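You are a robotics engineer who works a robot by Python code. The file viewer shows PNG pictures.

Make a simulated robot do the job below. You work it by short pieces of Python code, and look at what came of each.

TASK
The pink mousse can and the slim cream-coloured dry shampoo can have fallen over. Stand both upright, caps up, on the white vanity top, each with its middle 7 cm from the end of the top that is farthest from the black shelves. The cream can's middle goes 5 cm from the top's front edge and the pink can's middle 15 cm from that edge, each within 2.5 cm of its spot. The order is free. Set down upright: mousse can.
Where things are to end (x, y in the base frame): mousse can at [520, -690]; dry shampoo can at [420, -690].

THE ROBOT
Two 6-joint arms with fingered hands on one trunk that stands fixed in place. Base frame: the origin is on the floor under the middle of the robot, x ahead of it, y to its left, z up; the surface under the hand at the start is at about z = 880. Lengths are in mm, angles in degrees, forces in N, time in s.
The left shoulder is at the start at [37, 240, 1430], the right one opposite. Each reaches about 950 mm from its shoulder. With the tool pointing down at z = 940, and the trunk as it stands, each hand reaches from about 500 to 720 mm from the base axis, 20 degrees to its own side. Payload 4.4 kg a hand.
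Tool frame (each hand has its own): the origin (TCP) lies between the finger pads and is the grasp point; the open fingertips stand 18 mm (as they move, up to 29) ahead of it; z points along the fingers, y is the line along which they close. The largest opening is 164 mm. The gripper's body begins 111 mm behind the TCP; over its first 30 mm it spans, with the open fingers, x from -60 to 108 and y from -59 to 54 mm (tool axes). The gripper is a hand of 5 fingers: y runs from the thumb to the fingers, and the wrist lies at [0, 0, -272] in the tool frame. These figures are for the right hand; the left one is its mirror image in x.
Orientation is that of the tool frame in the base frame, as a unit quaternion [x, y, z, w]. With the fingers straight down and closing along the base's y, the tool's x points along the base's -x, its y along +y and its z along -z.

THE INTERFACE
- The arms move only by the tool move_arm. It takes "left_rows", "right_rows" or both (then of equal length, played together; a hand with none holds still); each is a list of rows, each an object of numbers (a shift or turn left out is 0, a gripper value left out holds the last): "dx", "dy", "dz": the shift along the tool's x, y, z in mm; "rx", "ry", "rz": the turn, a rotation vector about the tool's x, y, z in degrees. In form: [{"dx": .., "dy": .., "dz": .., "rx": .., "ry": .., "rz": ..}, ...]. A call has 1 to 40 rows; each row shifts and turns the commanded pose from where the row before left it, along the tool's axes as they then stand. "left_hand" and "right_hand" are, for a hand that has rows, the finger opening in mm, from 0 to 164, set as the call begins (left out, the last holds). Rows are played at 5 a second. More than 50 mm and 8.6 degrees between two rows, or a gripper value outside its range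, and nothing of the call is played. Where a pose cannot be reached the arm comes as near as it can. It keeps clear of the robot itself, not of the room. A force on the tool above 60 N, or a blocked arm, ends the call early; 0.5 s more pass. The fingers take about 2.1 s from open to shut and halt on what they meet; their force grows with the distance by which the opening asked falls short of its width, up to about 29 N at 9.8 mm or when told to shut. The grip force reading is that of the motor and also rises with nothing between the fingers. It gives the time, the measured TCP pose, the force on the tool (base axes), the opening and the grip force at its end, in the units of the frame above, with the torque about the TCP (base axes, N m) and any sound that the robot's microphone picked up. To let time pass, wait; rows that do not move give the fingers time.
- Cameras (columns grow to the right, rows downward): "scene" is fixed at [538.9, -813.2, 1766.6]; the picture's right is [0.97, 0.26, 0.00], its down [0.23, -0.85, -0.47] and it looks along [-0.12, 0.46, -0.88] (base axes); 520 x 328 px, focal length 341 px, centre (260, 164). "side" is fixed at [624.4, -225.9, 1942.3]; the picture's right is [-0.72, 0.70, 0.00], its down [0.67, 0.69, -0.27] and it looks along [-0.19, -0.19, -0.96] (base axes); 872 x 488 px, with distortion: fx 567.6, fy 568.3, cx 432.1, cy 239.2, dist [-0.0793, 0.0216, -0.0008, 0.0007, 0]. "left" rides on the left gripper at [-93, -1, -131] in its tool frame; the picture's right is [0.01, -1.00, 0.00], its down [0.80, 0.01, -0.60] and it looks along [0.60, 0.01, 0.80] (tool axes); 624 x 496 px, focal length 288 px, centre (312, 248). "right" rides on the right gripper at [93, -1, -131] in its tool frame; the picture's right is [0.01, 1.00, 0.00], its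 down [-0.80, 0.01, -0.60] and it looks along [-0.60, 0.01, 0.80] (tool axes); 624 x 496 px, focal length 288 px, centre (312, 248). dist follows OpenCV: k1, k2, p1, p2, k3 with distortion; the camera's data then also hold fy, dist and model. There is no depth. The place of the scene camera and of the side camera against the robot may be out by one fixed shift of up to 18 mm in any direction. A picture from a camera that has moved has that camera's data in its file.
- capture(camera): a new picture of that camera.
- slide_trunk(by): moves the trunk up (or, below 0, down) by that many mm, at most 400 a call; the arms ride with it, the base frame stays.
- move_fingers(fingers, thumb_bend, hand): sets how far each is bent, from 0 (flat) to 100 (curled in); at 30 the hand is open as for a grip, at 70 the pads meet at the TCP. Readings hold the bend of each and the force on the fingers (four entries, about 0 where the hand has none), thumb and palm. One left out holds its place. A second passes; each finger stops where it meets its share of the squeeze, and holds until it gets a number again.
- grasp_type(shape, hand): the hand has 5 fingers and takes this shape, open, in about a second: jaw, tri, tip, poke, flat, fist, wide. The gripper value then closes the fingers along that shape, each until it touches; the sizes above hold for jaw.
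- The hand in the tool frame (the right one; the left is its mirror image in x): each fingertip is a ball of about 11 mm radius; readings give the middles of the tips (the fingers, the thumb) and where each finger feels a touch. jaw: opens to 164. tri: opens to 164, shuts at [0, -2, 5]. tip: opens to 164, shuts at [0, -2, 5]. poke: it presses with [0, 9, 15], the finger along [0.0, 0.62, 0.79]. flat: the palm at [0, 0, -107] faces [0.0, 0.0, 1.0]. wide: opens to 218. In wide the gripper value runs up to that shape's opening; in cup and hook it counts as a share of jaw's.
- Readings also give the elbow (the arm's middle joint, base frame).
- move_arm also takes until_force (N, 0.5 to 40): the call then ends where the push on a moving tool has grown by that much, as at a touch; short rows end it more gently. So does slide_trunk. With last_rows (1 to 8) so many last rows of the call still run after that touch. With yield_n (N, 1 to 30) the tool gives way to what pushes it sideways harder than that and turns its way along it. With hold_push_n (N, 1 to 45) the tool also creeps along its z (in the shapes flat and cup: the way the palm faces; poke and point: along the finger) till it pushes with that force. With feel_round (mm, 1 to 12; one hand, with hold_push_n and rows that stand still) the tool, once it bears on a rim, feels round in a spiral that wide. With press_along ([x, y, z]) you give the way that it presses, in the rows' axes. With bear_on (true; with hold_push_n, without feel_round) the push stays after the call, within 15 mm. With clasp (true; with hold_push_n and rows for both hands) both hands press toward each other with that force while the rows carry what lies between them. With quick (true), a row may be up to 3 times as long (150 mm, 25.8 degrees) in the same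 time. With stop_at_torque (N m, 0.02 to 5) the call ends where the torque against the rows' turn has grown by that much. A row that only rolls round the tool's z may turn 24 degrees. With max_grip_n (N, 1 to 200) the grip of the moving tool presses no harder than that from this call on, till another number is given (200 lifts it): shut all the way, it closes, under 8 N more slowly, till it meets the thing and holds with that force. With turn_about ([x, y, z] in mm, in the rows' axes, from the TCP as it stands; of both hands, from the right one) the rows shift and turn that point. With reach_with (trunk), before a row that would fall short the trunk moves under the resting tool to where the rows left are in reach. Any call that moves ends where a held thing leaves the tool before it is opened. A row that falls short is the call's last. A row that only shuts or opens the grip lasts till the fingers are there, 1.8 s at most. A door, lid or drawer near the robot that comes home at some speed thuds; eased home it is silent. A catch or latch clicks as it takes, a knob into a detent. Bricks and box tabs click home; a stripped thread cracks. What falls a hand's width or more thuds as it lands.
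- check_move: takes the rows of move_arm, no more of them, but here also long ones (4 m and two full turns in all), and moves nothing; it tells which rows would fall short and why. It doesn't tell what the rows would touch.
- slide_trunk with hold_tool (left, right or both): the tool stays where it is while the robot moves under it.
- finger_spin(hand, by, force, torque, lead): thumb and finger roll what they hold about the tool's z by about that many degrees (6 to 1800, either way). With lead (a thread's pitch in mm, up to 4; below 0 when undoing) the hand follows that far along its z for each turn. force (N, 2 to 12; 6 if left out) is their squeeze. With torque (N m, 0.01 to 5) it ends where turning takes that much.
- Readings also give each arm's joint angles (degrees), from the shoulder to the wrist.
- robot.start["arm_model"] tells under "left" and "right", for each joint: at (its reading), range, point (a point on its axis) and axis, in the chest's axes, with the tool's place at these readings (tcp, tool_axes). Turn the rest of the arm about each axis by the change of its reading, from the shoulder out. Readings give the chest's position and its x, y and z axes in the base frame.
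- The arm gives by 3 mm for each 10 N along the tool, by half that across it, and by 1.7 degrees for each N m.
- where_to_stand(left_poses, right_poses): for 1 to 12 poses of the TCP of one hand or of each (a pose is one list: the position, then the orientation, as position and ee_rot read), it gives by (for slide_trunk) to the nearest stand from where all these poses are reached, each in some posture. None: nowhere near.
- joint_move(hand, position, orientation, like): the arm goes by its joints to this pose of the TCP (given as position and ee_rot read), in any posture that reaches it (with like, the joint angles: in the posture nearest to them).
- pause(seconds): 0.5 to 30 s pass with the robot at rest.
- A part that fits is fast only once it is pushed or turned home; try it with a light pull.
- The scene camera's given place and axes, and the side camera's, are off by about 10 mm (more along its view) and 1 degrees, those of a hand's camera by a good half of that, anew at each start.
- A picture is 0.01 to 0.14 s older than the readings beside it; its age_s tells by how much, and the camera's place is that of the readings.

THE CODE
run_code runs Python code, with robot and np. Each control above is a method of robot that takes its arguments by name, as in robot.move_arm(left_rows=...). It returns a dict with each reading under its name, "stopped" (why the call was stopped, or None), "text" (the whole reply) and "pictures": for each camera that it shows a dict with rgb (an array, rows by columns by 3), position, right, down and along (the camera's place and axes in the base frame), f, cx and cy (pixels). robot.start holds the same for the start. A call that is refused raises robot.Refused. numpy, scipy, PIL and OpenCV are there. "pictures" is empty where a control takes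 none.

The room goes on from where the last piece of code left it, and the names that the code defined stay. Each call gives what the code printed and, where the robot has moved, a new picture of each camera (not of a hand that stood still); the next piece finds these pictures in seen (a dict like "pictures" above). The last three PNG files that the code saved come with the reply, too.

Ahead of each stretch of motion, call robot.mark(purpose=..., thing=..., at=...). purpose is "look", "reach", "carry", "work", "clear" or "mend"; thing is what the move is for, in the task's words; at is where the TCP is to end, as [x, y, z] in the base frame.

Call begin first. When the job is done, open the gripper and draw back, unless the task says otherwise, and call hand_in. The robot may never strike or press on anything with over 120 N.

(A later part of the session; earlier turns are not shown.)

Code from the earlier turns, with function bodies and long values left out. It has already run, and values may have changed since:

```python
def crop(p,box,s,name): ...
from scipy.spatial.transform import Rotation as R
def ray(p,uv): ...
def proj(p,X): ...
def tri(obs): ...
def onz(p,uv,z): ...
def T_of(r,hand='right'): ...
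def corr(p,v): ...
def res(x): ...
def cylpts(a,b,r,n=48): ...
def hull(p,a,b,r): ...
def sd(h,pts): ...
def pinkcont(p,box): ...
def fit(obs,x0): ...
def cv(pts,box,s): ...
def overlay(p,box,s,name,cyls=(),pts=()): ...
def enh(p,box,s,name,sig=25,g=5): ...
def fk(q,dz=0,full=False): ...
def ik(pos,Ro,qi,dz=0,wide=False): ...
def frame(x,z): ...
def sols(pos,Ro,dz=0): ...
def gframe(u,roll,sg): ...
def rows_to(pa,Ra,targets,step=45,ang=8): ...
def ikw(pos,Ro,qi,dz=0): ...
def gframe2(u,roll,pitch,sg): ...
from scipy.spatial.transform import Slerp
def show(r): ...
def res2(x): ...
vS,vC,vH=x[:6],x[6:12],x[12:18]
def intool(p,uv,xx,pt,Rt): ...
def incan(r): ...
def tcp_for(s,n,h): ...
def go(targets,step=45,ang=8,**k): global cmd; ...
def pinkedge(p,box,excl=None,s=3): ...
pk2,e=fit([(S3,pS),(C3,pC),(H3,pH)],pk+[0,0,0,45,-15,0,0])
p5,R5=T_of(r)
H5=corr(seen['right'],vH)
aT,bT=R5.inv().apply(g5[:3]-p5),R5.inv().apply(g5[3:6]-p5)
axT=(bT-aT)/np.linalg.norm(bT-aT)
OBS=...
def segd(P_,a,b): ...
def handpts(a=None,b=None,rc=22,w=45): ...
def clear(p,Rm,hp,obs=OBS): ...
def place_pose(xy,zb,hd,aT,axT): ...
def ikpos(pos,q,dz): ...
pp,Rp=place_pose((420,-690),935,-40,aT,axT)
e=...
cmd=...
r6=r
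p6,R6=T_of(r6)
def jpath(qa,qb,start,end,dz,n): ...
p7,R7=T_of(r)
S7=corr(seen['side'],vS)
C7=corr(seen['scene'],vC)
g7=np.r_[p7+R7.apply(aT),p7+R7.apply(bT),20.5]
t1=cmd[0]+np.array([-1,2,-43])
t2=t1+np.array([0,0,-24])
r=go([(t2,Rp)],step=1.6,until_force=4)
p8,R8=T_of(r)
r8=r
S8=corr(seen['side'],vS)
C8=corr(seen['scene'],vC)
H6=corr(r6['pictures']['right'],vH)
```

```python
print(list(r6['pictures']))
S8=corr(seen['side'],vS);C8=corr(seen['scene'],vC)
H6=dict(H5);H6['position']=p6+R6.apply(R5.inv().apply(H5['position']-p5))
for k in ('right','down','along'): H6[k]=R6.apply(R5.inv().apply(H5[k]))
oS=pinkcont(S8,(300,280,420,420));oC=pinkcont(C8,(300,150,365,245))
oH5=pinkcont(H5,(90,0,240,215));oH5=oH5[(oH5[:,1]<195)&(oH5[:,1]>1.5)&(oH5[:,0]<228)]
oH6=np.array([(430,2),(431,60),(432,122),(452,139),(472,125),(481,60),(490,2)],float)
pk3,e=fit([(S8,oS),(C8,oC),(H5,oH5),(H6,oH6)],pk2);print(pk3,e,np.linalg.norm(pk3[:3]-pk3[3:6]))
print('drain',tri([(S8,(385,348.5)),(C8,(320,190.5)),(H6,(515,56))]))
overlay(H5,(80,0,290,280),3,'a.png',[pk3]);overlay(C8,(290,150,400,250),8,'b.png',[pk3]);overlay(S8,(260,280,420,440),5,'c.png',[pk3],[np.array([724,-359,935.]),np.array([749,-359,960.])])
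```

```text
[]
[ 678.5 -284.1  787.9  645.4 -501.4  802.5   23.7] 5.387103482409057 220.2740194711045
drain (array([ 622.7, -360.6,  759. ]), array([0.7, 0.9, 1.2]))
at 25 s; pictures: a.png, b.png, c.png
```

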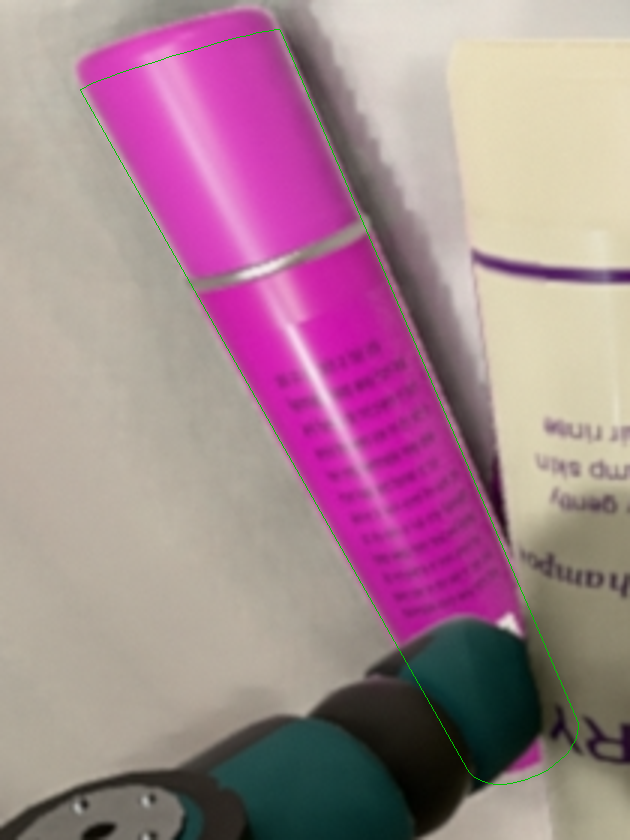

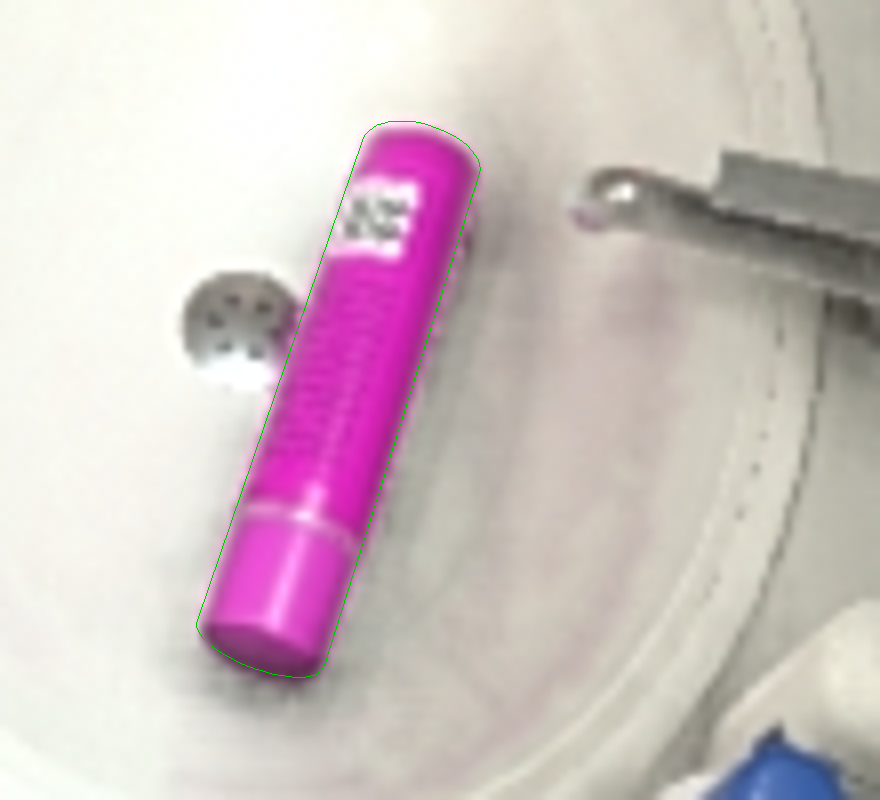

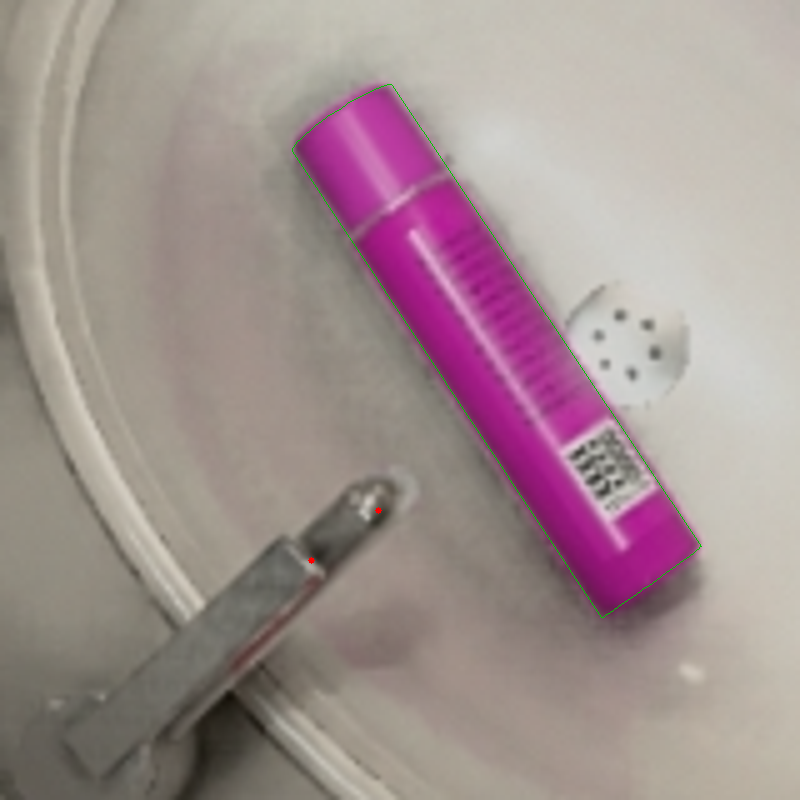

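```python
pk3=np.array([679,-285.5,786.5,645,-504,803,23.7])
up_=pk3[:3]-pk3[3:6];up_/=np.linalg.norm(up_)   # toward the base of the can
OBS['cream']=((421,-690,880),(421,-690,1080),21);OBS['tap']=((720,-360,928),(850,-359,960),13)
Rk=gframe2(up_,20,6,1);print(Rk.round(2).tolist())
ck=pk3[:3]-up_*140
gk=ck-Rk@np.array([0,-1.5,2]);prek=gk-Rk[:,2]*85
qg,e=ikw(gk,Rk,[25,15,0,65,4,-75,25],-80);qk,e2=ikw(prek,Rk,qg,-80);print(gk,qg,e,prek,qk,e2)
he=handpts(w=66)
for t in np.linspace(0,1,4): print('down',clear(prek+(gk-prek)*t,Rk,he))
he=handpts(w=80)
fwd=np.array([np.cos(np.radians(-40)),np.sin(np.radians(-40)),0])
b1=cmd[0]-fwd*55+[0,0,12];b2=cmd[0]-fwd*85+[0,25,70]
q8=np.array(r8['right_joint angles']);qb,e=ikw(b2,Rp,q8,-80);print(b1,b2,qb,e)
def spline(way,n):
    from scipy.interpolate import CubicSpline
    ts=np.array([w[0] for w in way]);cs=CubicSpline(ts,np.array([w[1] for w in way]),bc_type='natural');return cs(np.linspace(0,1,n+1)[1:])
ps=spline([(0,b2),(0.35,(430,-515,1055)),(0.7,(555,-440,985)),(1,prek)],14)
sl=Slerp([0,1],R.from_matrix([Rp,Rk]));path=[(b1,Rp),(b2,Rp)]+[(p,sl(t).as_matrix()) for p,t in zip(ps,np.linspace(0,1,15)[1:])]
q=q8
for p,Rm in path:
    q,e=ikw(p,Rm,q,-80);print(p,q,e,clear(p,Rm,he))
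aK=Rk.T@(pk3[:3]-gk);bK=Rk.T@(pk3[3:6]-gk);axK=(bK-aK)/np.linalg.norm(bK-aK);print(aK,bK)
for hd in (-85,-95,-105):
    p,Rm=place_pose((521,-690),880,hd,aK,axK);print(hd,p,*ikw(p,Rm,[15,25,0,70,-65,-80,10],-80),clear(p,Rm,handpts(w=66)),clear(p,Rm,handpts(w=45)))
```

```text
[[0.12, 0.93, 0.34], [0.99, -0.12, -0.02], [0.02, 0.34, -0.94]]
[ 658.3 -423.6  799.3] [ 31.9  25.4   0.   54.7  24.7 -68.4   1.5] 0.0 [ 629.3 -421.5  879.2] [ 26.7  30.    0.   75.8  27.7 -83.2   7.8] 0.0
down ('tap', 18, 'top', -35, 'xmax', 698)
down ('tap', 10, 'top', -61, 'xmax', 708)
down ('tap', 11, 'top', -88, 'xmax', 717)
down ('tap', 23, 'top', -114, 'xmax', 727)
[ 376.4 -642.6  987.9] [ 353.4 -598.4 1045.9] [-37.3  38.1   0.  119.4 -73.1 -49.7  20.3] 0.0
[ 376.4 -642.6  987.9] [-30.5  36.9   0.  103.3 -81.6 -44.9  32.4] 0.0 ('cream', 41, 'top', 45, 'xmax', 430)
[ 353.4 -598.4 1045.9] [-37.3  38.1   0.  119.4 -73.1 -49.7  20.3] 0.0 ('cream', 75, 'top', 103, 'xmax', 407)
[ 365.9 -581.7 1051.1] [-35.   37.2   0.  125.5 -59.4 -52.7   9.3] 0.0 ('cream', 75, 'top', 117, 'xmax', 420)
[ 379.3 -564.9 1055.5] [-31.3  36.    0.  130.5 -47.3 -58.3  -0. ] 0.0 ('cream', 79, 'top', 125, 'xmax', 434)
[ 394.3 -547.9 1058.1] [-26.2  34.7   0.  134.  -37.4 -65.7  -7. ] 0.0 ('cream', 86, 'top', 131, 'xmax', 449)
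[ 411.6 -530.8 1058.1] [-19.8  32.9   0.  135.7 -29.6 -73.9 -11.6] 0.0 ('cream', 97, 'top', 135, 'xmax', 468)
[ 432.2 -513.2 1054.5] [-12.7  30.8   0.  135.4 -23.6 -82.  -14.1] 0.0 ('cream', 112, 'top', 136, 'xmax', 490)
[ 456.3 -495.5 1046.7] [ -5.5  28.6   0.  132.9 -19.1 -88.8 -14.6] 0.0 ('cream', 131, 'top', 132, 'xmax', 516)
[ 482.6 -478.3 1035.1] [  1.1  26.8   0.  128.7 -14.9 -93.9 -13.1] 0.0 ('cream', 153, 'top', 118, 'xmax', 543)
[ 509.6 -462.4 1019.9] [  6.9  25.9   0.  123.2 -10.3 -97.1  -9.9] 0.0 ('tap', 164, 'top', 101, 'xmax', 571)
[ 535.7 -448.8 1001.6] [ 11.7  25.7   0.  116.7  -5.  -98.3  -5.7] 0.0 ('tap', 131, 'top', 82, 'xmax', 597)
[ 559.5 -438.2  980.6] [ 15.5  26.2   0.  109.7   1.1 -97.6  -1.1] 0.0 ('tap', 100, 'top', 61, 'xmax', 622)
[ 580.  -430.9  957.3] [ 18.6  27.2   0.  102.4   7.6 -95.5   3.1] 0.0 ('tap', 71, 'top', 37, 'xmax', 644)
[ 597.9 -426.3  932.2] [ 21.2  28.3   0.   94.5  14.4 -92.1   6.2] 0.0 ('tap', 48, 'top', 13, 'xmax', 664)
[ 614.  -423.5  906. ] [ 23.7  29.3   0.   85.8  21.1 -87.9   7.8] 0.0 ('tap', 31, 'top', -12, 'xmax', 682)
[ 629.3 -421.5  879.2] [ 26.7  30.    0.   75.8  27.7 -83.2   7.8] 0.0 ('tap', 15, 'top', -37, 'xmax', 700)
[139.3  -1.5  15.8] [-81.3  -1.5  -6. ]
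-85 [ 522.3 -687.9 1020.2] [ 19.3  26.8   0.   72.9 -57.7 -83.4  -3.8] 0.0 ('cream', 5, 'top', 26, 'xmax', 605) ('cream', 10, 'top', 26, 'xmax', 605)
-95 [ 522.7 -688.1 1020.2] [ 28.1  25.7   0.   59.5 -59.7 -90.2   0.9] 0.0 ('cream', 13, 'top', 26, 'xmax', 616) ('cream', 17, 'top', 26, 'xmax', 616)
-105 [ 523.  -688.5 1020.2] [ 39.5  25.3   0.   39.4 -59.9 -94.8   9. ] 0.0 ('cream', 21, 'top', 26, 'xmax', 658) ('cream', 27, 'top', 26, 'xmax', 658)
at 25 s; pictures: none, as the robot has not moved
```

```python
prek=gk-Rk[:,2]*85+np.array([-4,-18,0])
ps=spline([(0,b2),(0.35,(430,-520,1052)),(0.7,(550,-455,982)),(1,prek)],14)
path=[(p,sl(t).as_matrix()) for p,t in zip(ps,np.linspace(0,1,15)[1:])]
print([clear(p,Rm,handpts(w=68))[:2] for p,Rm in path[-4:]],[clear(prek+(gk-prek)*t,Rk,handpts(w=68))[:2] for t in np.linspace(0,1,5)])
c=robot.check_move(right_rows=rows_to(cmd[0],cmd[1],[(b1,Rp),(b2,Rp)]+path+[(gk,Rk)],40,8.5));print(c['text'])
if 'every row is in reach' in c['text']:
    robot.mark(purpose='clear',thing='dry shampoo can',at=[float(v) for v in b2])
    rows=[{},{},{}]+rows_to(cmd[0],cmd[1],[(b1,Rp)],20)+rows_to(b1,Rp,[(b2,Rp)],28)
    r=robot.move_arm(right_rows=rows,right_hand=68);cmd=(b2,Rp);print(r['stopped'],r['right_position'],r['right_grip_width'],r['right_force'],[k for k in r if 'sound' in k or 'heard' in k])
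    if not r['stopped']:
        robot.mark(purpose='reach',thing='mousse can',at=[float(v) for v in prek])
        r=go(path,40,8.5);show(r)
```

```text
[('tap', 85), ('tap', 63), ('tap', 45), ('tap', 32)] [('tap', 32), ('tap', 25), ('tap', 16), ('tap', 18), ('tap', 23)]
every row is in reach
right fingertips at the last pose, as now bent (base frame): [[685.0, -383.0, 803.0], [682.0, -412.0, 803.0], [679.0, -440.0, 802.0], [675.0, -469.0, 802.0], [623.0, -419.0, 785.0]]
None [351.6, -596.5, 1047.9] 68.2 [0.1, -0.2, -1.4] []
stopped None
t 32.0
right_position [621.6, -437.2, 881.7]
right_ee_rot [0.737, 0.653, 0.123, 0.122]
right_force [-0.3, -0.1, 0.5]
right_torque [0.0, -0.01, 0.01]
right_grip_width 68.2
right_grasp_force 0.0
right_bend [54.0, 53.0]
right_finger forces [0.1, 0.0, 0.1, 0.0, 0.0, 0.0]
right_fingertips [[43.3, 45.2, 6.2], [14.2, 45.1, 6.8], [-13.9, 45.8, 7.3], [-43.5, 45.0, 7.5], [0.8, -49.4, 3.7]]
right_joint angles [24.7, 33.0, 0.0, 79.0, 30.9, -83.8, 8.1]
chest position [10.5, -2.2, 1341.0]
right joints allow a turn about the tool's z of [160.0, -180.0]
at 32 s; pictures: scene, right, side
```

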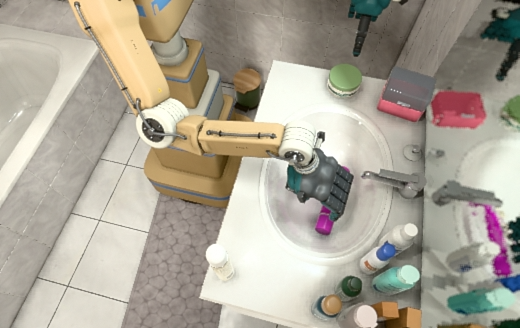

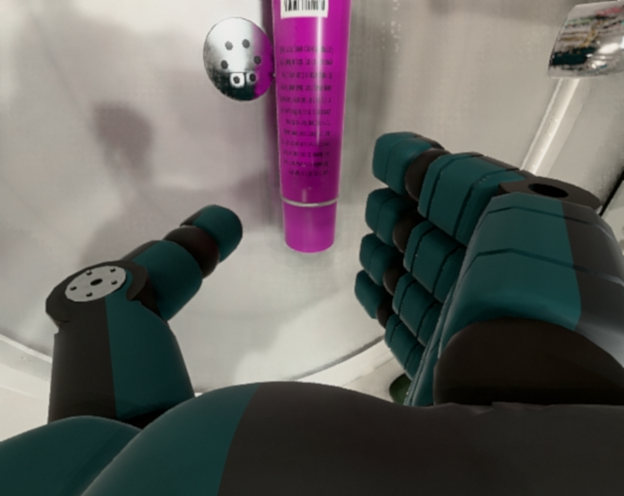

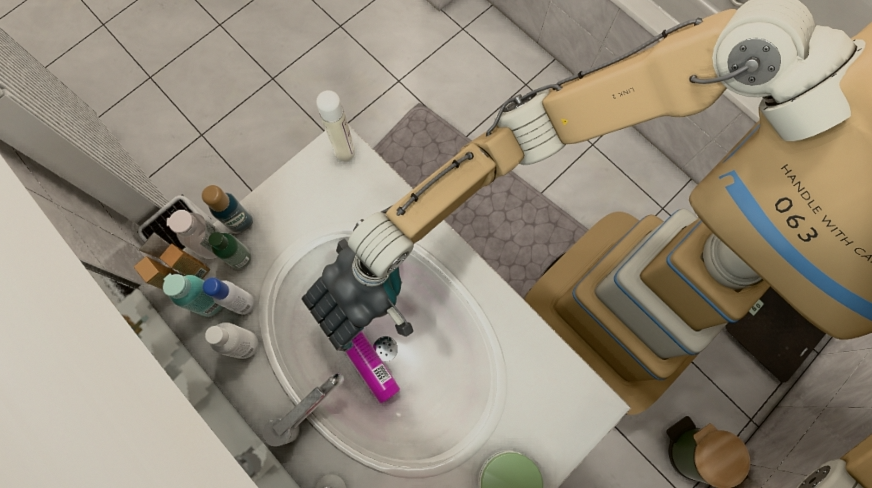

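```python
r9=r;p9,R9=T_of(r);H9=corr(seen['right'],vH);S9=corr(seen['side'],vS);C9=corr(seen['scene'],vC)
o9=np.array([(273,5),(276,80),(279,150),(282,203),(285,238),(309,252),(334,238),(339,203),(343,130),(350,5)],float)
pk4,e=fit([(S8,oS),(C8,oC),(H9,o9),(H6,oH6)],pk3);print(pk4,e)
overlay(H9,(180,0,624,300),3,'a.png',[pk3,pk4],[np.array([720,-360,928.]),np.array([622.7,-360.6,759])])
print('drain',tri([(S8,(385,348.5)),(C8,(320,190.5)),(H9,(240,61))]))
print('aerator',tri([(S8,(340,377)),(C8,(363,176)),(H9,(552,58))]))
print('bias',p9-cmd[0],np.degrees((R9*R.from_matrix(Rk).inv()).as_rotvec()))
```

```text
[ 678.5 -284.3  786.5  645.7 -500.6  807.    23.2] 1.0146157734361025
drain (array([ 624.4, -358.6,  757.4]), array([3.2, 1.3, 4.4]))
aerator (array([ 717. , -362.1,  922.7]), array([3.3, 3.2, 2.1]))
bias [-3.7  2.3  2.5] [ 0.2 -0.   0.2]
at 32 s; pictures: a.png
```

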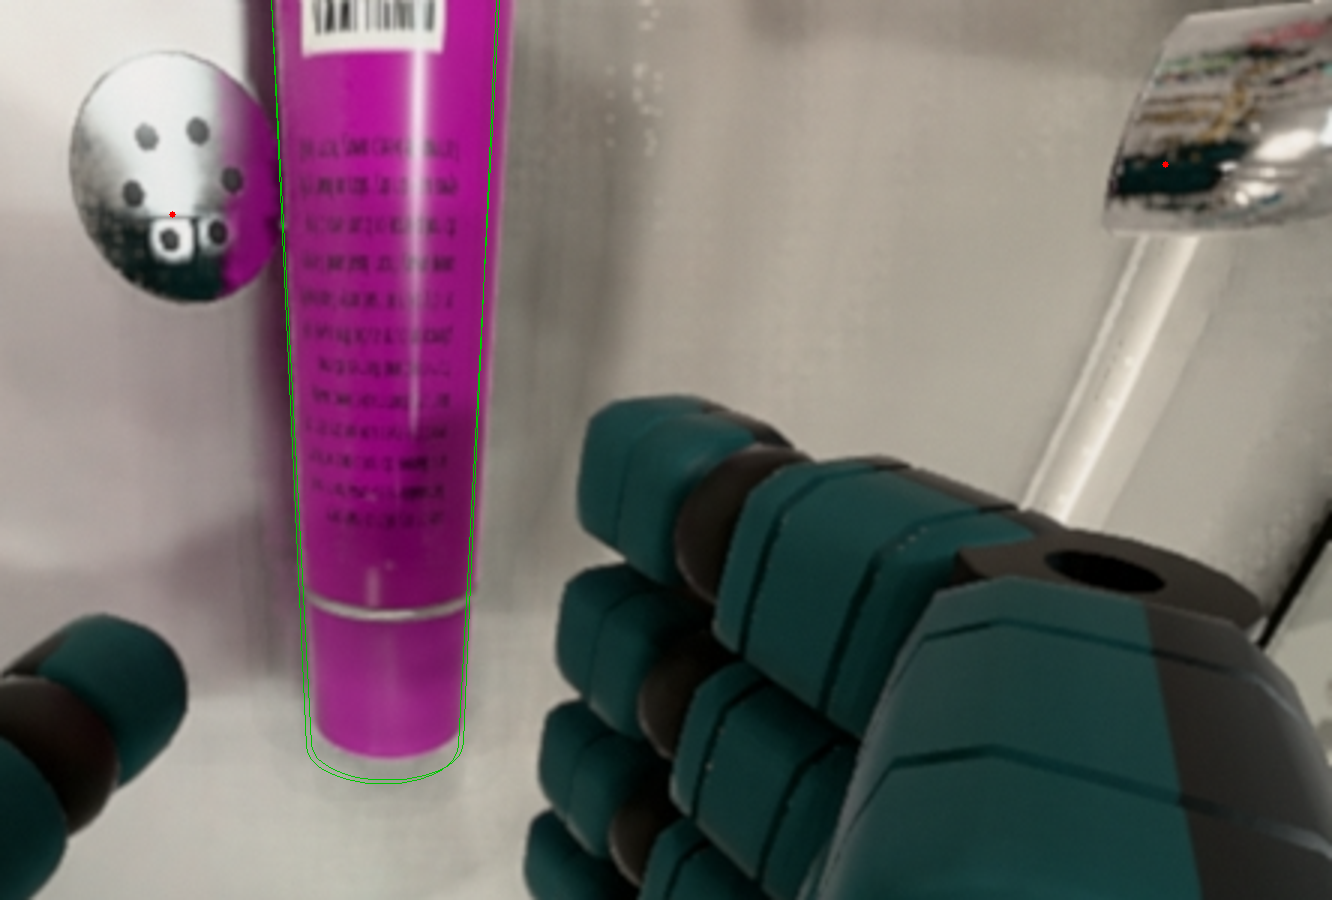

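```python
gcmd=gk+np.array([2.5,-2,-1.5])
mid_=gcmd-Rk[:,2]*35+np.array([-1,-11,0])
robot.mark(purpose='reach',thing='mousse can',at=[float(v) for v in gk])
r=go([(mid_,Rk)],step=16);print(r['stopped'],r['right_position'],r['right_force'])
if not r['stopped'] and np.linalg.norm(r['right_force'])<3:
    r=go([(gcmd,Rk)],step=5,until_force=6);show(r)
    if abs(r['right_position'][2]-gk[2])<5:
        r=robot.move_arm(right_rows=[{}]*6,right_hand=0);show(r)
```

```text
None [646.0, -433.5, 830.9] [0.3, -0.9, 0.3]
stopped None
t 35.9
right_position [659.5, -425.2, 799.7]
right_ee_rot [0.737, 0.654, 0.122, 0.123]
right_force [-0.3, 0.9, -0.5]
right_torque [0.02, 0.01, 0.0]
right_grip_width 68.2
right_grasp_force 0.1
right_bend [54.0, 53.0]
right_finger forces [0.0, 0.0, 0.0, 0.0, 0.1, 0.0]
right_fingertips [[43.3, 45.2, 6.2], [14.2, 45.1, 6.8], [-13.9, 45.8, 7.3], [-43.5, 45.0, 7.5], [0.8, -49.4, 3.7]]
right_joint angles [30.5, 26.1, 0.0, 58.2, 25.3, -69.7, 2.1]
chest position [11.6, -1.7, 1341.5]
right joints allow a turn about the tool's z of [170.0, -170.0]
stopped None
t 39.0
right_position [659.4, -424.8, 799.7]
right_ee_rot [0.737, 0.653, 0.122, 0.123]
right_force [0.1, 0.6, -0.1]
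right_torque [-0.01, 0.01, 0.01]
right_grip_width 44.2
right_grasp_force 29.2
right_bend [60.0, 58.0]
right_finger forces [5.8, 8.7, 12.7, 2.1, 29.9, 0.0]
right_fingertips [[44.0, 30.8, 6.1], [13.9, 31.0, 7.0], [-14.4, 30.8, 6.4], [-44.0, 31.3, 7.2], [0.2, -37.5, 3.2]]
right_joint angles [30.4, 26.0, 0.0, 58.4, 25.1, -69.9, 2.2]
chest position [11.9, -1.9, 1341.5]
left_mean force [0.03, -0.15, -0.12]
right_mean force [0.36, 0.0, 0.2]
right_touch [[42.2, 21.2, 7.7], [13.3, 23.7, 7.2], [-15.0, 22.3, 5.9], [-42.0, 21.6, 4.4], [-0.2, -27.4, 1.8]]
right joints allow a turn about the tool's z of [170.0, -170.0]
at 39 s; pictures: scene, right, side
```

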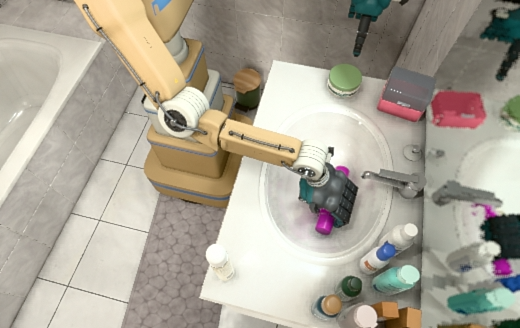

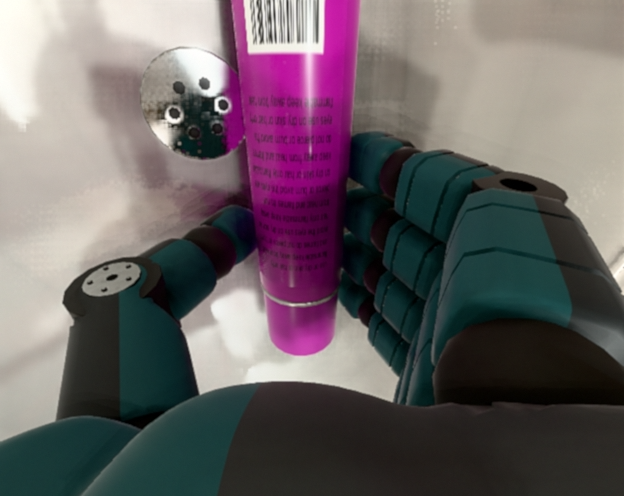

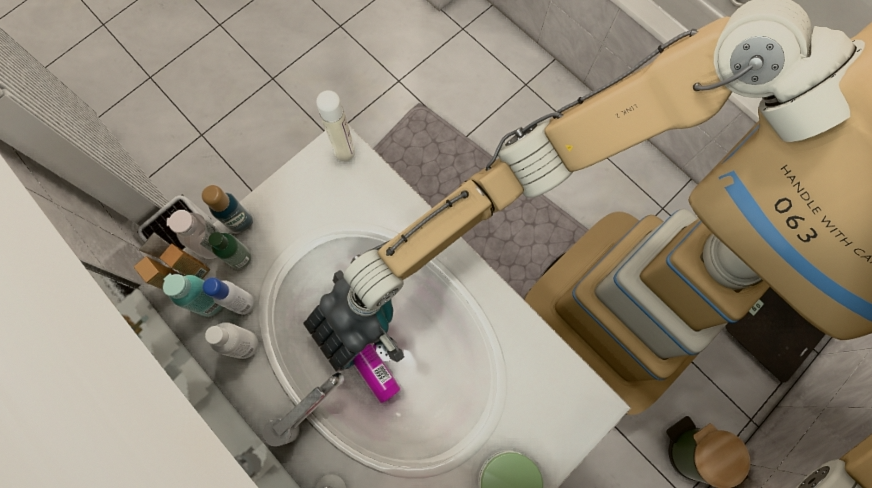

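```python
r10=r;p10,R10=T_of(r);H10=corr(seen['right'],vH);S10=corr(seen['side'],vS)
aK=R10.inv().apply(pk3[:3]-p10);bK=R10.inv().apply(pk3[3:6]-p10);print(aK,bK)
aK[1]=bK[1]=-3.0;axK=(bK-aK)/np.linalg.norm(bK-aK)
def floorgap(p,Rm,hp):
    W=p+hp[:,:3]@np.array(Rm).T;best=1e9
    for dx,dy,dz in [(0,0,-1)]+[(.7*np.cos(a),.7*np.sin(a),-.7) for a in np.arange(6)*np.pi/3]:
        Q=W+np.outer(hp[:,3],[dx,dy,dz]);rho=((Q[:,0]-622)/180)**2+((Q[:,1]+358)/240)**2
        zf=np.where(rho<1,886-129*np.sqrt(np.clip(1-rho,0,1))**1.2,np.where(rho<1.25,886,880));zf=np.where((Q[:,0]<370)|(Q[:,1]<-760),0,zf)
        best=min(best,(Q[:,2]-zf).min())
    return round(best)
hk=handpts(aK,bK,24,45)
pq,Rq=place_pose((525,-672),915,-100,aK,axK)
l1=cmd[0]+np.array([-17,-2,34]);l2=cmd[0]+np.array([-45,-10,85])
ps=spline([(0,l2),(0.35,(575,-480,990)),(0.7,(543,-580,1058)),(1,pq)],16)
sl=Slerp([0,1],R.from_matrix([Rk,Rq]))
ts=np.linspace(0,1,17)[1:];tr=np.clip(ts/0.9,0,1);tr=0.5*tr+0.5*(3*tr**2-2*tr**3)
path=[(l1,Rk),(l2,Rk)]+[(p,sl(t).as_matrix()) for p,t in zip(ps,tr)]
q=np.array(r10['right_joint angles']);ok=True
for p,Rm in path:
    q,e=ikw(p,Rm,q,-80);c=clear(p,Rm,hk);g_=floorgap(p,Rm,hk);print(p,q,e,c[:2],g_);ok&=c[1]>12 and g_>15
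rows=rows_to(cmd[0],cmd[1],path[:2],18)+rows_to(l2,Rk,path[2:],40,8.5)
c=robot.check_move(right_rows=rows);print(len(rows),c['text'],ok)
if ok and 'every row is in reach' in c['text']:
    robot.mark(purpose='carry',thing='mousse can',at=[float(v) for v in pq])
    r=robot.move_arm(right_rows=rows);cmd=(pq,Rq);show(r)
```

```text
[140.4  -2.5  16. ] [-80.3  -3.1  -6.3]
[ 643.8 -427.6  831.8] [ 28.7  27.7   0.   64.7  26.1 -74.9   4. ] 0.0 ('tap', 14) 21
[ 615.8 -435.6  882.8] [ 24.6  32.3   0.   78.3  30.  -83.6   8. ] 0.0 ('tap', 40) 65
[ 608.3 -441.   902.9] [ 24.8  32.5   0.   82.   26.7 -88.5   9.5] 0.0 ('tap', 49) 85
[ 600.8 -446.9  922.8] [ 25.7  31.9   0.   85.2  21.8 -93.9  10.3] 0.0 ('tap', 60) 105
[ 593.4 -453.8  942.3] [ 26.9  30.6   0.   87.5  15.4 -99.5   9.8] 0.0 ('tap', 72) 113
[ 586.2 -462.2  961.3] [  28.4   28.8    0.    88.9    7.5 -104.6    7.9] 0.0 ('tap', 78) 119
[ 579.1 -472.6  979.5] [  29.9   26.6    0.    89.2   -1.5 -108.6    4.9] 0.0 ('tap', 82) 123
[ 572.3 -485.5  996.8] [  31.2   24.4    0.    88.7  -11.3 -111.2    1. ] 0.0 ('tap', 90) 124
[ 565.7 -500.8 1012.9] [  32.2   22.6    0.    87.3  -21.  -112.3   -2.9] 0.0 ('tap', 104) 123
[ 559.5 -518.1 1027.3] [  32.8   21.2    0.    85.1  -30.1 -111.9   -6.3] 0.0 ('tap', 124) 119
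[ 553.7 -536.8 1039.8] [  33.1   20.3    0.    82.4  -38.3 -110.6   -8.6] 0.0 ('cream', 122) 109
[ 548.5 -556.3 1049.8] [  33.2   20.     0.    79.2  -45.4 -108.6   -9.8] 0.0 ('cream', 115) 90
[ 543.9 -576.1 1056.9] [  33.1   20.1    0.    75.4  -51.3 -106.3   -9.8] 0.0 ('cream', 109) 58
[ 539.9 -595.6 1061. ] [  33.    20.5    0.    71.2  -56.1 -103.9   -8.7] 0.0 ('cream', 91) 19
[ 536.5 -614.7 1062.2] [  33.1   21.2    0.    66.6  -59.8 -101.7   -6.9] 0.0 ('cream', 75) 17
[ 533.5 -633.5 1061.4] [ 33.3  22.1   0.   62.  -62.4 -99.7  -4.5] 0.0 ('cream', 61) 16
[ 530.8 -652.2 1059.2] [ 33.3  23.6   0.   59.6 -62.1 -98.1  -3. ] 0.0 ('cream', 49) 14
[ 528.3 -670.7 1056.3] [ 33.1  25.3   0.   58.1 -60.6 -96.6  -2. ] 0.0 ('cream', 37) 11
23 every row is in reach
right fingertips at the last pose, as now bent (base frame): [[557.0, -678.0, 1014.0], [557.0, -681.0, 1043.0], [556.0, -684.0, 1070.0], [556.0, -686.0, 1099.0], [489.0, -666.0, 1057.0]] False
at 39 s; pictures: scene, side
```

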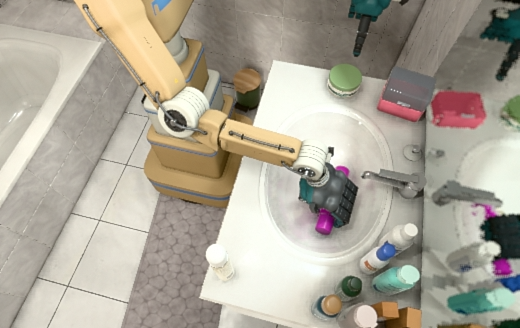

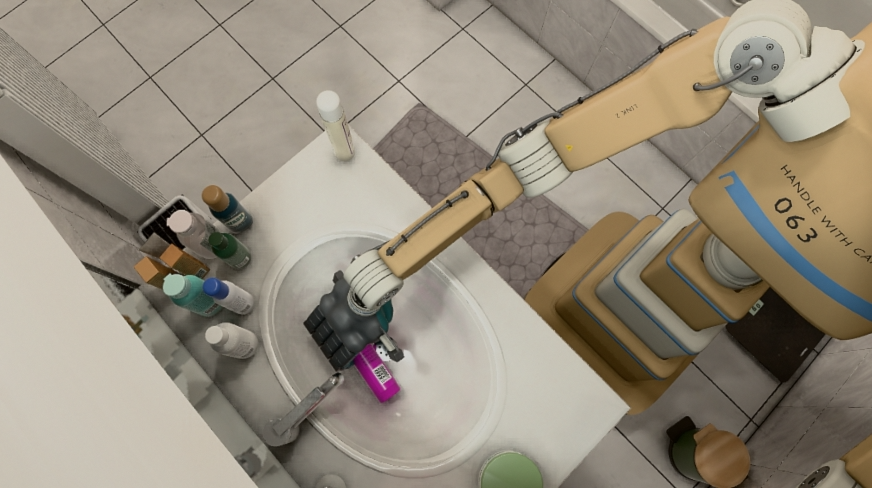

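```python
robot.mark(purpose='carry',thing='mousse can',at=[float(v) for v in pq])
r=robot.move_arm(right_rows=rows);cmd=(pq,Rq);show(r)
r11=r;p11,R11=T_of(r);print('base',p11+R11.apply(aK),'axis',R11.apply(axK)*100,'bias',p11-pq)
```

```text
stopped None
t 44.7
right_position [527.8, -670.5, 1057.7]
right_ee_rot [0.568, 0.477, -0.513, 0.432]
right_force [0.1, 0.0, -2.2]
right_torque [0.01, -0.03, 0.01]
right_grip_width 43.9
right_grasp_force 29.6
right_bend [60.0, 58.0]
right_finger forces [5.6, 8.6, 13.2, 2.5, 29.8, 0.0]
right_fingertips [[44.0, 30.8, 6.1], [13.9, 31.0, 7.0], [-14.4, 30.8, 6.4], [-44.0, 31.3, 7.2], [0.2, -37.5, 3.2]]
right_joint angles [31.3, 25.7, 0.0, 63.0, -60.4, -98.0, -3.9]
chest position [11.9, -1.2, 1340.3]
right_touch [[42.8, 20.8, 7.4], [14.5, 23.0, 7.4], [-13.7, 22.6, 7.1], [-42.7, 22.3, 3.9], [-0.1, -26.6, 1.7]]
right joints allow a turn about the tool's z of [170.0, -170.0]
base [ 524.7 -671.8  916.4] axis [ -0.1   0.  100. ] bias [-0.5  0.2  1.4]
at 45 s; pictures: scene, right, side
```

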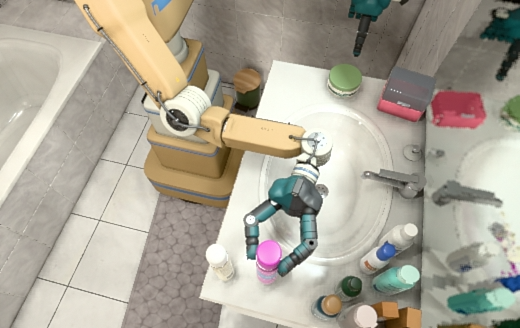

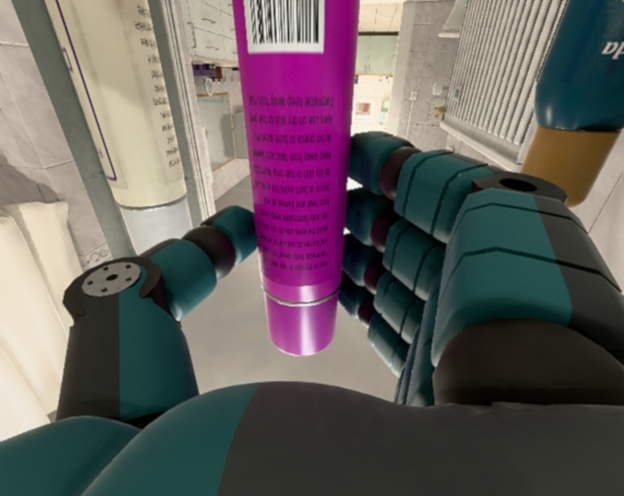

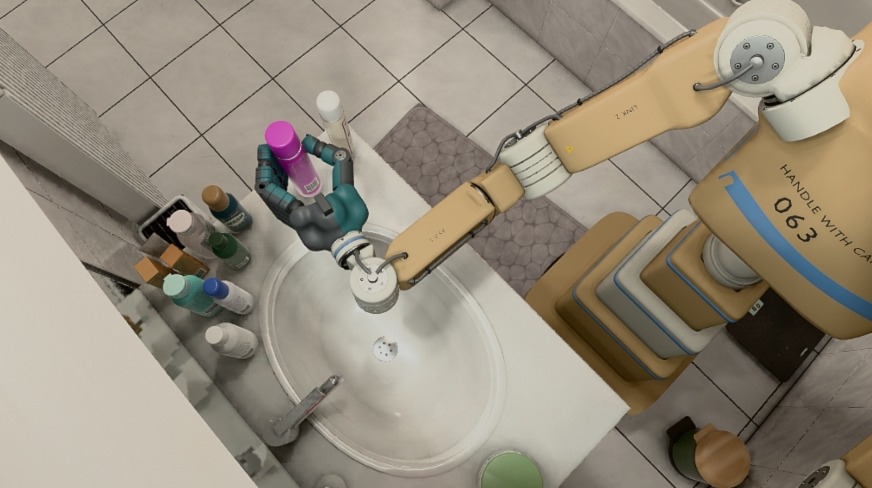

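```python
S11=corr(seen['side'],vS);C11=corr(seen['scene'],vC);H11=corr(seen['right'],vH)
g11=np.r_[p11+R11.apply(aK),p11+R11.apply(bK),23.7];gc=np.array([421,-690,880,421,-690,1093,20.5])
overlay(S11,(245,80,375,220),7,'a.png',[g11,gc]);overlay(C11,(195,200,325,310),8,'b.png',[g11,gc]);overlay(H11,(30,0,400,380),3,'c.png',[g11,gc])
```

```text
at 45 s; pictures: a.png, b.png, c.png
```

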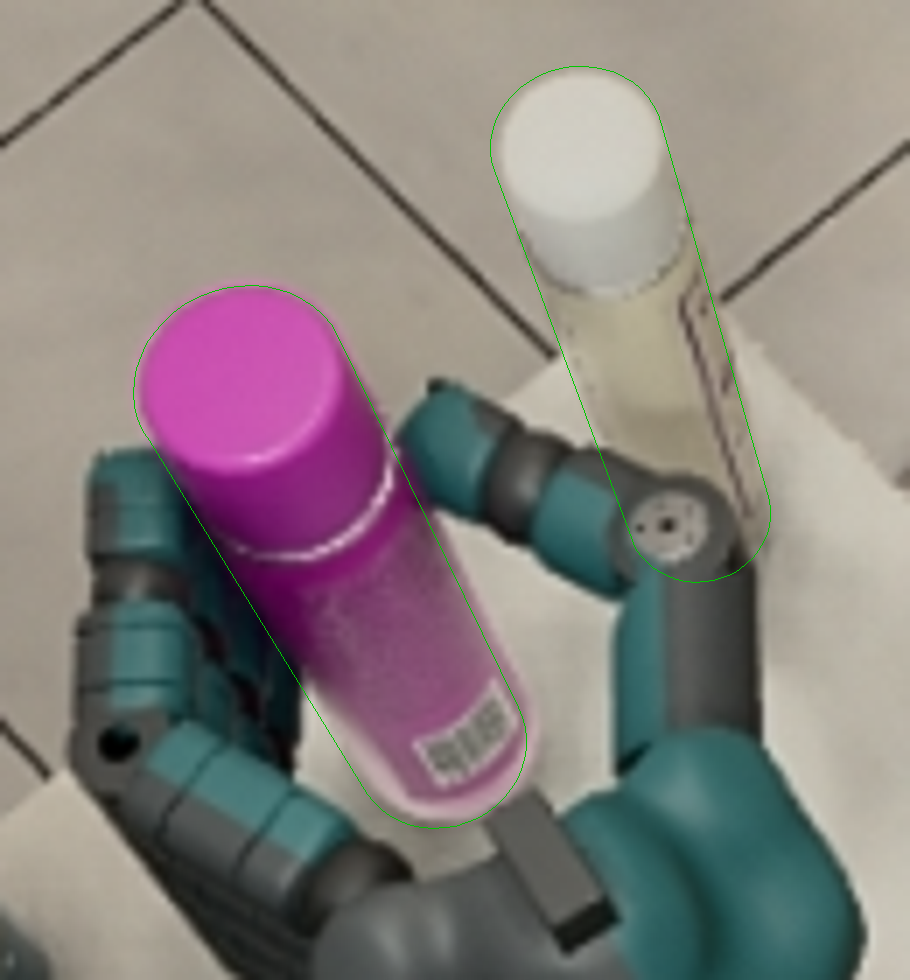

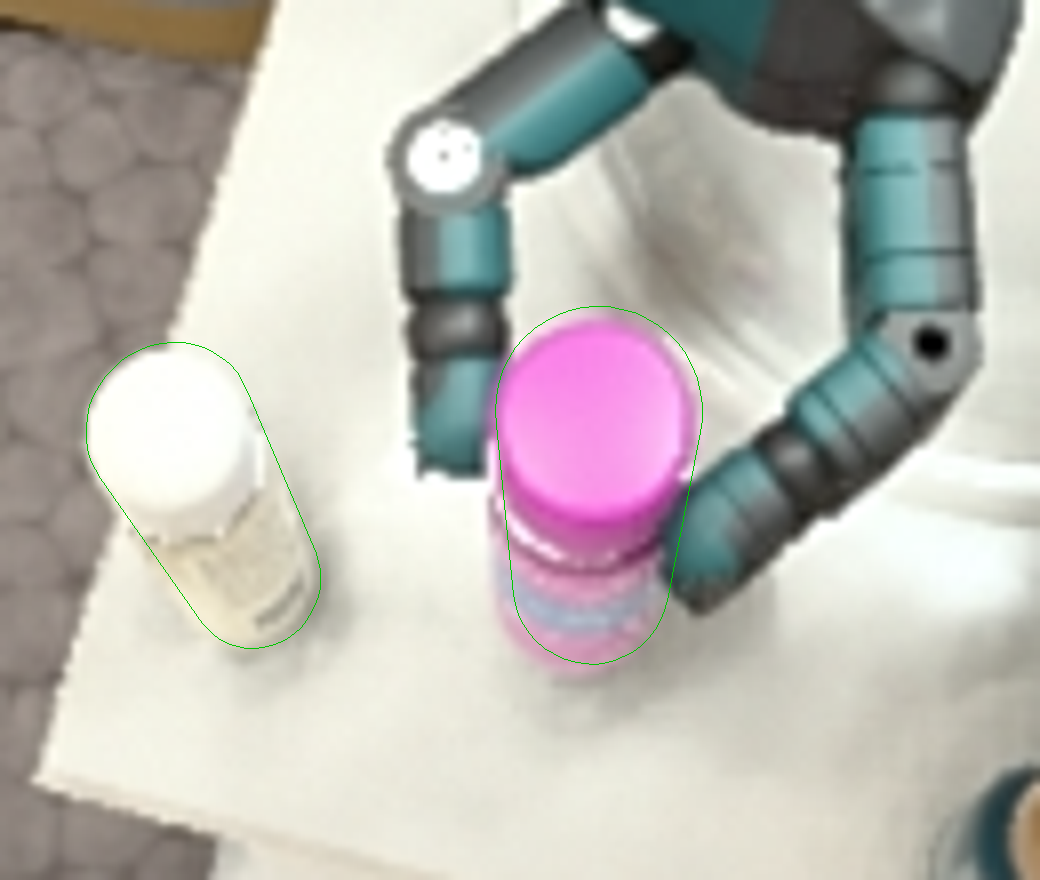

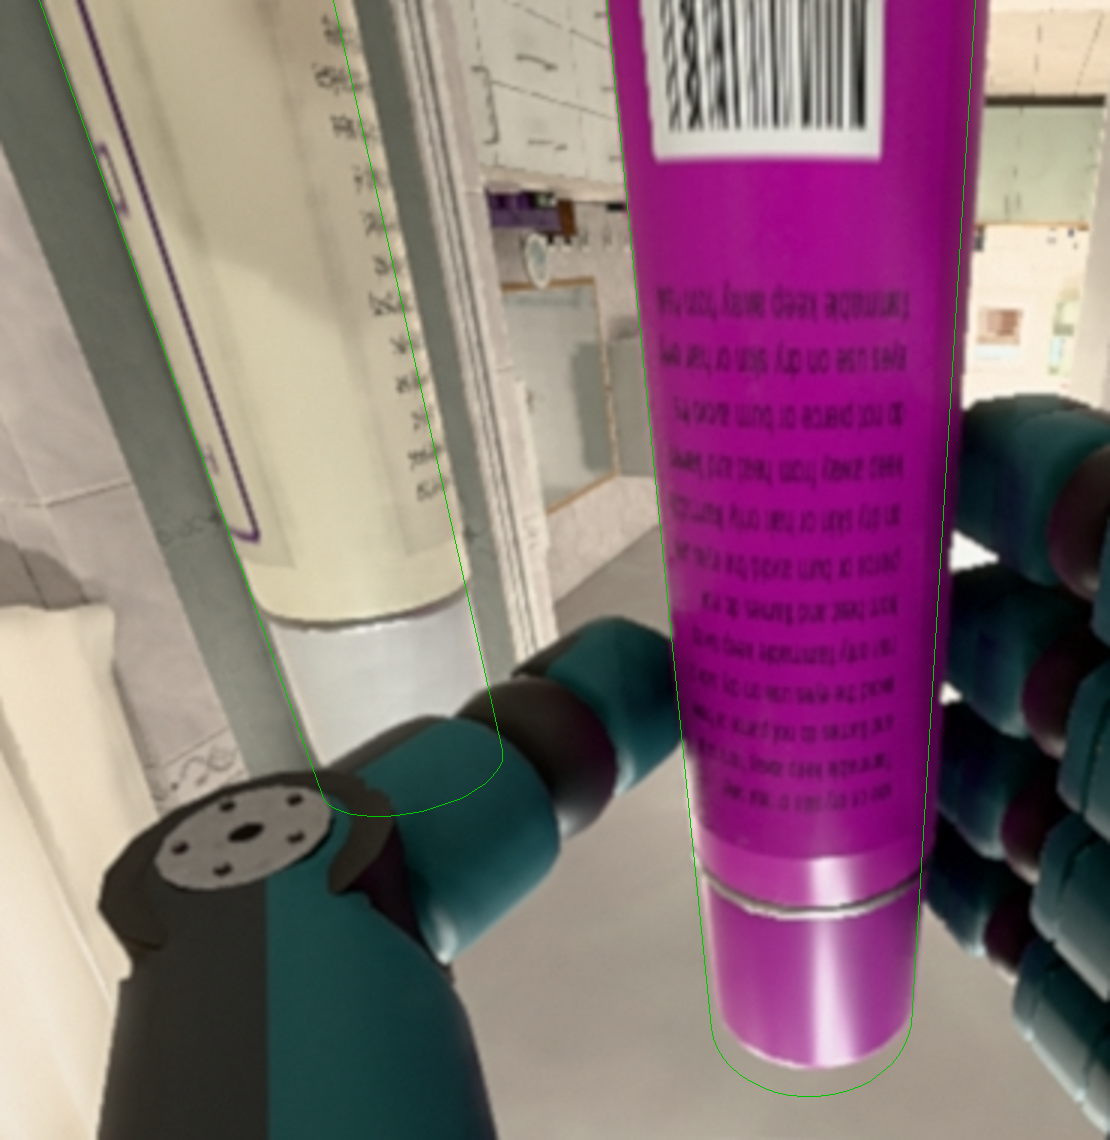

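```python
t1=cmd[0]+np.array([-1.5,-17,-23]);t2=t1+np.array([0,0,-24])
robot.mark(purpose='carry',thing='mousse can',at=[float(v) for v in t1+[0,0,-13]])
r=go([(t1,Rq)],step=10);print(r['stopped'],r['right_position'],r['right_force'])
r=go([(t2,Rq)],step=1.6,until_force=4.5);show(r)
p12,R12=T_of(r);r12=r;print('base',p12+R12.apply(aK),'axis',R12.apply(axK)*100)
```

```text
None [523.7, -686.1, 1035.2] [0.4, 0.0, -2.0]
stopped stopped in row 8 (right hand): the force on the tool changed by as much as was asked; the commanded pose now lies on the row's line, as far along as the tool got
t 47.9
right_position [524.8, -687.9, 1026.7]
right_ee_rot [0.568, 0.477, -0.512, 0.433]
right_force [0.4, -0.7, -0.3]
right_torque [-0.02, -0.07, 0.0]
right_grip_width 43.9
right_grasp_force 29.0
right_bend [60.0, 58.0]
right_finger forces [6.1, 8.9, 12.8, 2.2, 29.8, 0.0]
right_fingertips [[44.0, 30.8, 6.1], [13.9, 31.0, 7.0], [-14.4, 30.8, 6.4], [-44.0, 31.3, 7.2], [0.2, -37.5, 3.2]]
right_joint angles [31.5, 26.0, 0.0, 56.3, -59.6, -94.5, 1.7]
chest position [11.6, -0.9, 1340.3]
right_touch [[42.9, 21.8, 6.7], [14.4, 22.9, 7.0], [-13.4, 23.1, 7.0], [-41.9, 21.6, 3.4], [0.0, -27.1, 3.7]]
right joints allow a turn about the tool's z of [170.0, -170.0]
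stopped in row 8 (right hand) the force on the tool changed by as much as was asked; the commanded pose now lies on the row's line, as far along as the tool got
base [ 522.  -689.3  885.4] axis [ -0.3   0.1 100. ]
at 48 s; pictures: scene, right, side
```

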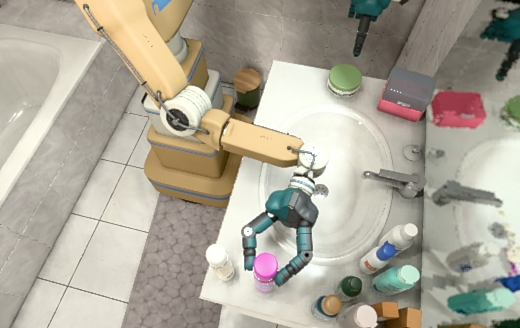

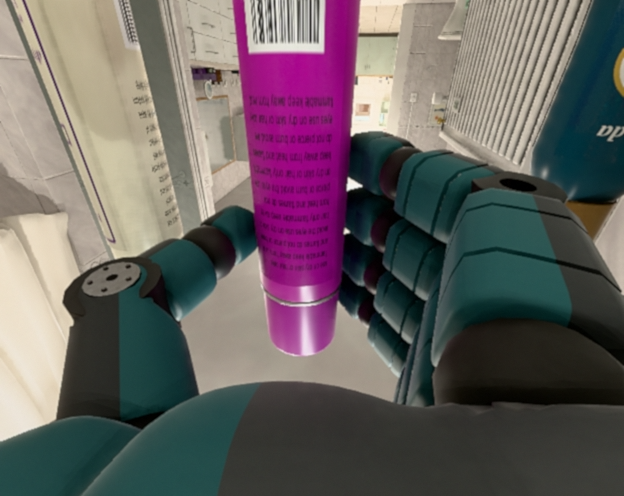

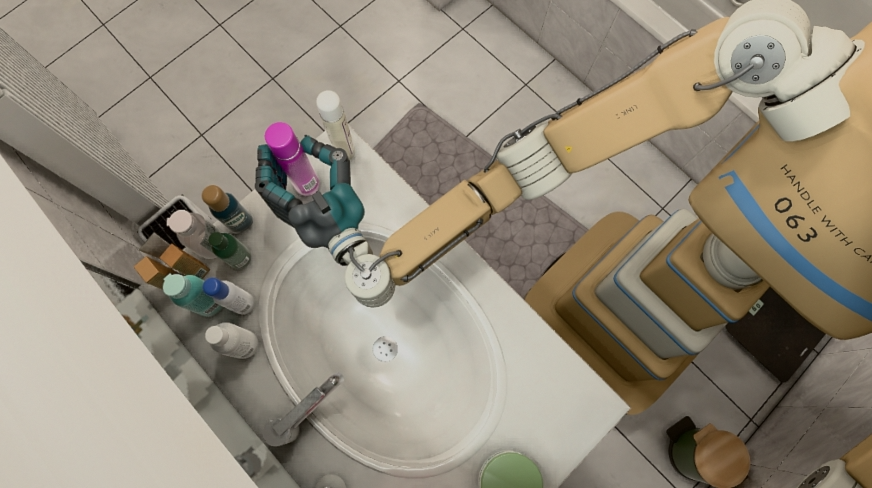

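```python
fwd=np.array([np.cos(np.radians(-100)),np.sin(np.radians(-100)),0])
b1=cmd[0]-fwd*55+[0,0,10];b2=cmd[0]-fwd*125+[-15,0,45]
print(ikw(b2,Rq,r12['right_joint angles'],-80),clear(b2,Rq,handpts(w=68)))
rows=[{},{},{}]+rows_to(cmd[0],cmd[1],[(b1,Rq)],19)+rows_to(b1,Rq,[(b2,Rq)],28)
c=robot.check_move(right_rows=rows);print(c['text'])
if 'every row is in reach' in c['text']:
    robot.mark(purpose='clear',thing='mousse can',at=[float(v) for v in b2])
    r=robot.move_arm(right_rows=rows,right_hand=68);cmd=(b2,Rq);show(r)
```

```text
(array([  33.2,   15.1,    0. ,   66.7,  -70.8, -104.5,   -8. ]), np.float64(0.0)) ('cream', 109, 'top', 78, 'xmax', 643)
every row is in reach
right fingertips at the last pose, as now bent (base frame): [[563.0, -572.0, 1028.0], [562.0, -575.0, 1057.0], [562.0, -578.0, 1084.0], [561.0, -581.0, 1113.0], [495.0, -560.0, 1071.0]]
stopped None
t 51.3
right_position [532.9, -563.1, 1072.0]
right_ee_rot [0.571, 0.476, -0.513, 0.428]
right_force [-0.1, -0.7, -0.6]
right_torque [-0.02, 0.03, -0.02]
right_grip_width 68.2
right_grasp_force 0.2
right_bend [54.0, 53.0]
right_finger forces [0.0, 0.1, 0.0, 0.0, 0.0, 0.0]
right_fingertips [[43.7, 44.6, 6.8], [14.0, 44.8, 6.3], [-14.6, 44.9, 7.6], [-43.3, 45.4, 7.7], [-0.1, -49.3, 4.3]]
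right_joint angles [32.3, 15.1, 0.0, 69.9, -71.0, -105.3, -9.6]
chest position [10.9, -1.4, 1341.3]
right joints allow a turn about the tool's z of [180.0, -160.0]
at 51 s; pictures: scene, right, side
```

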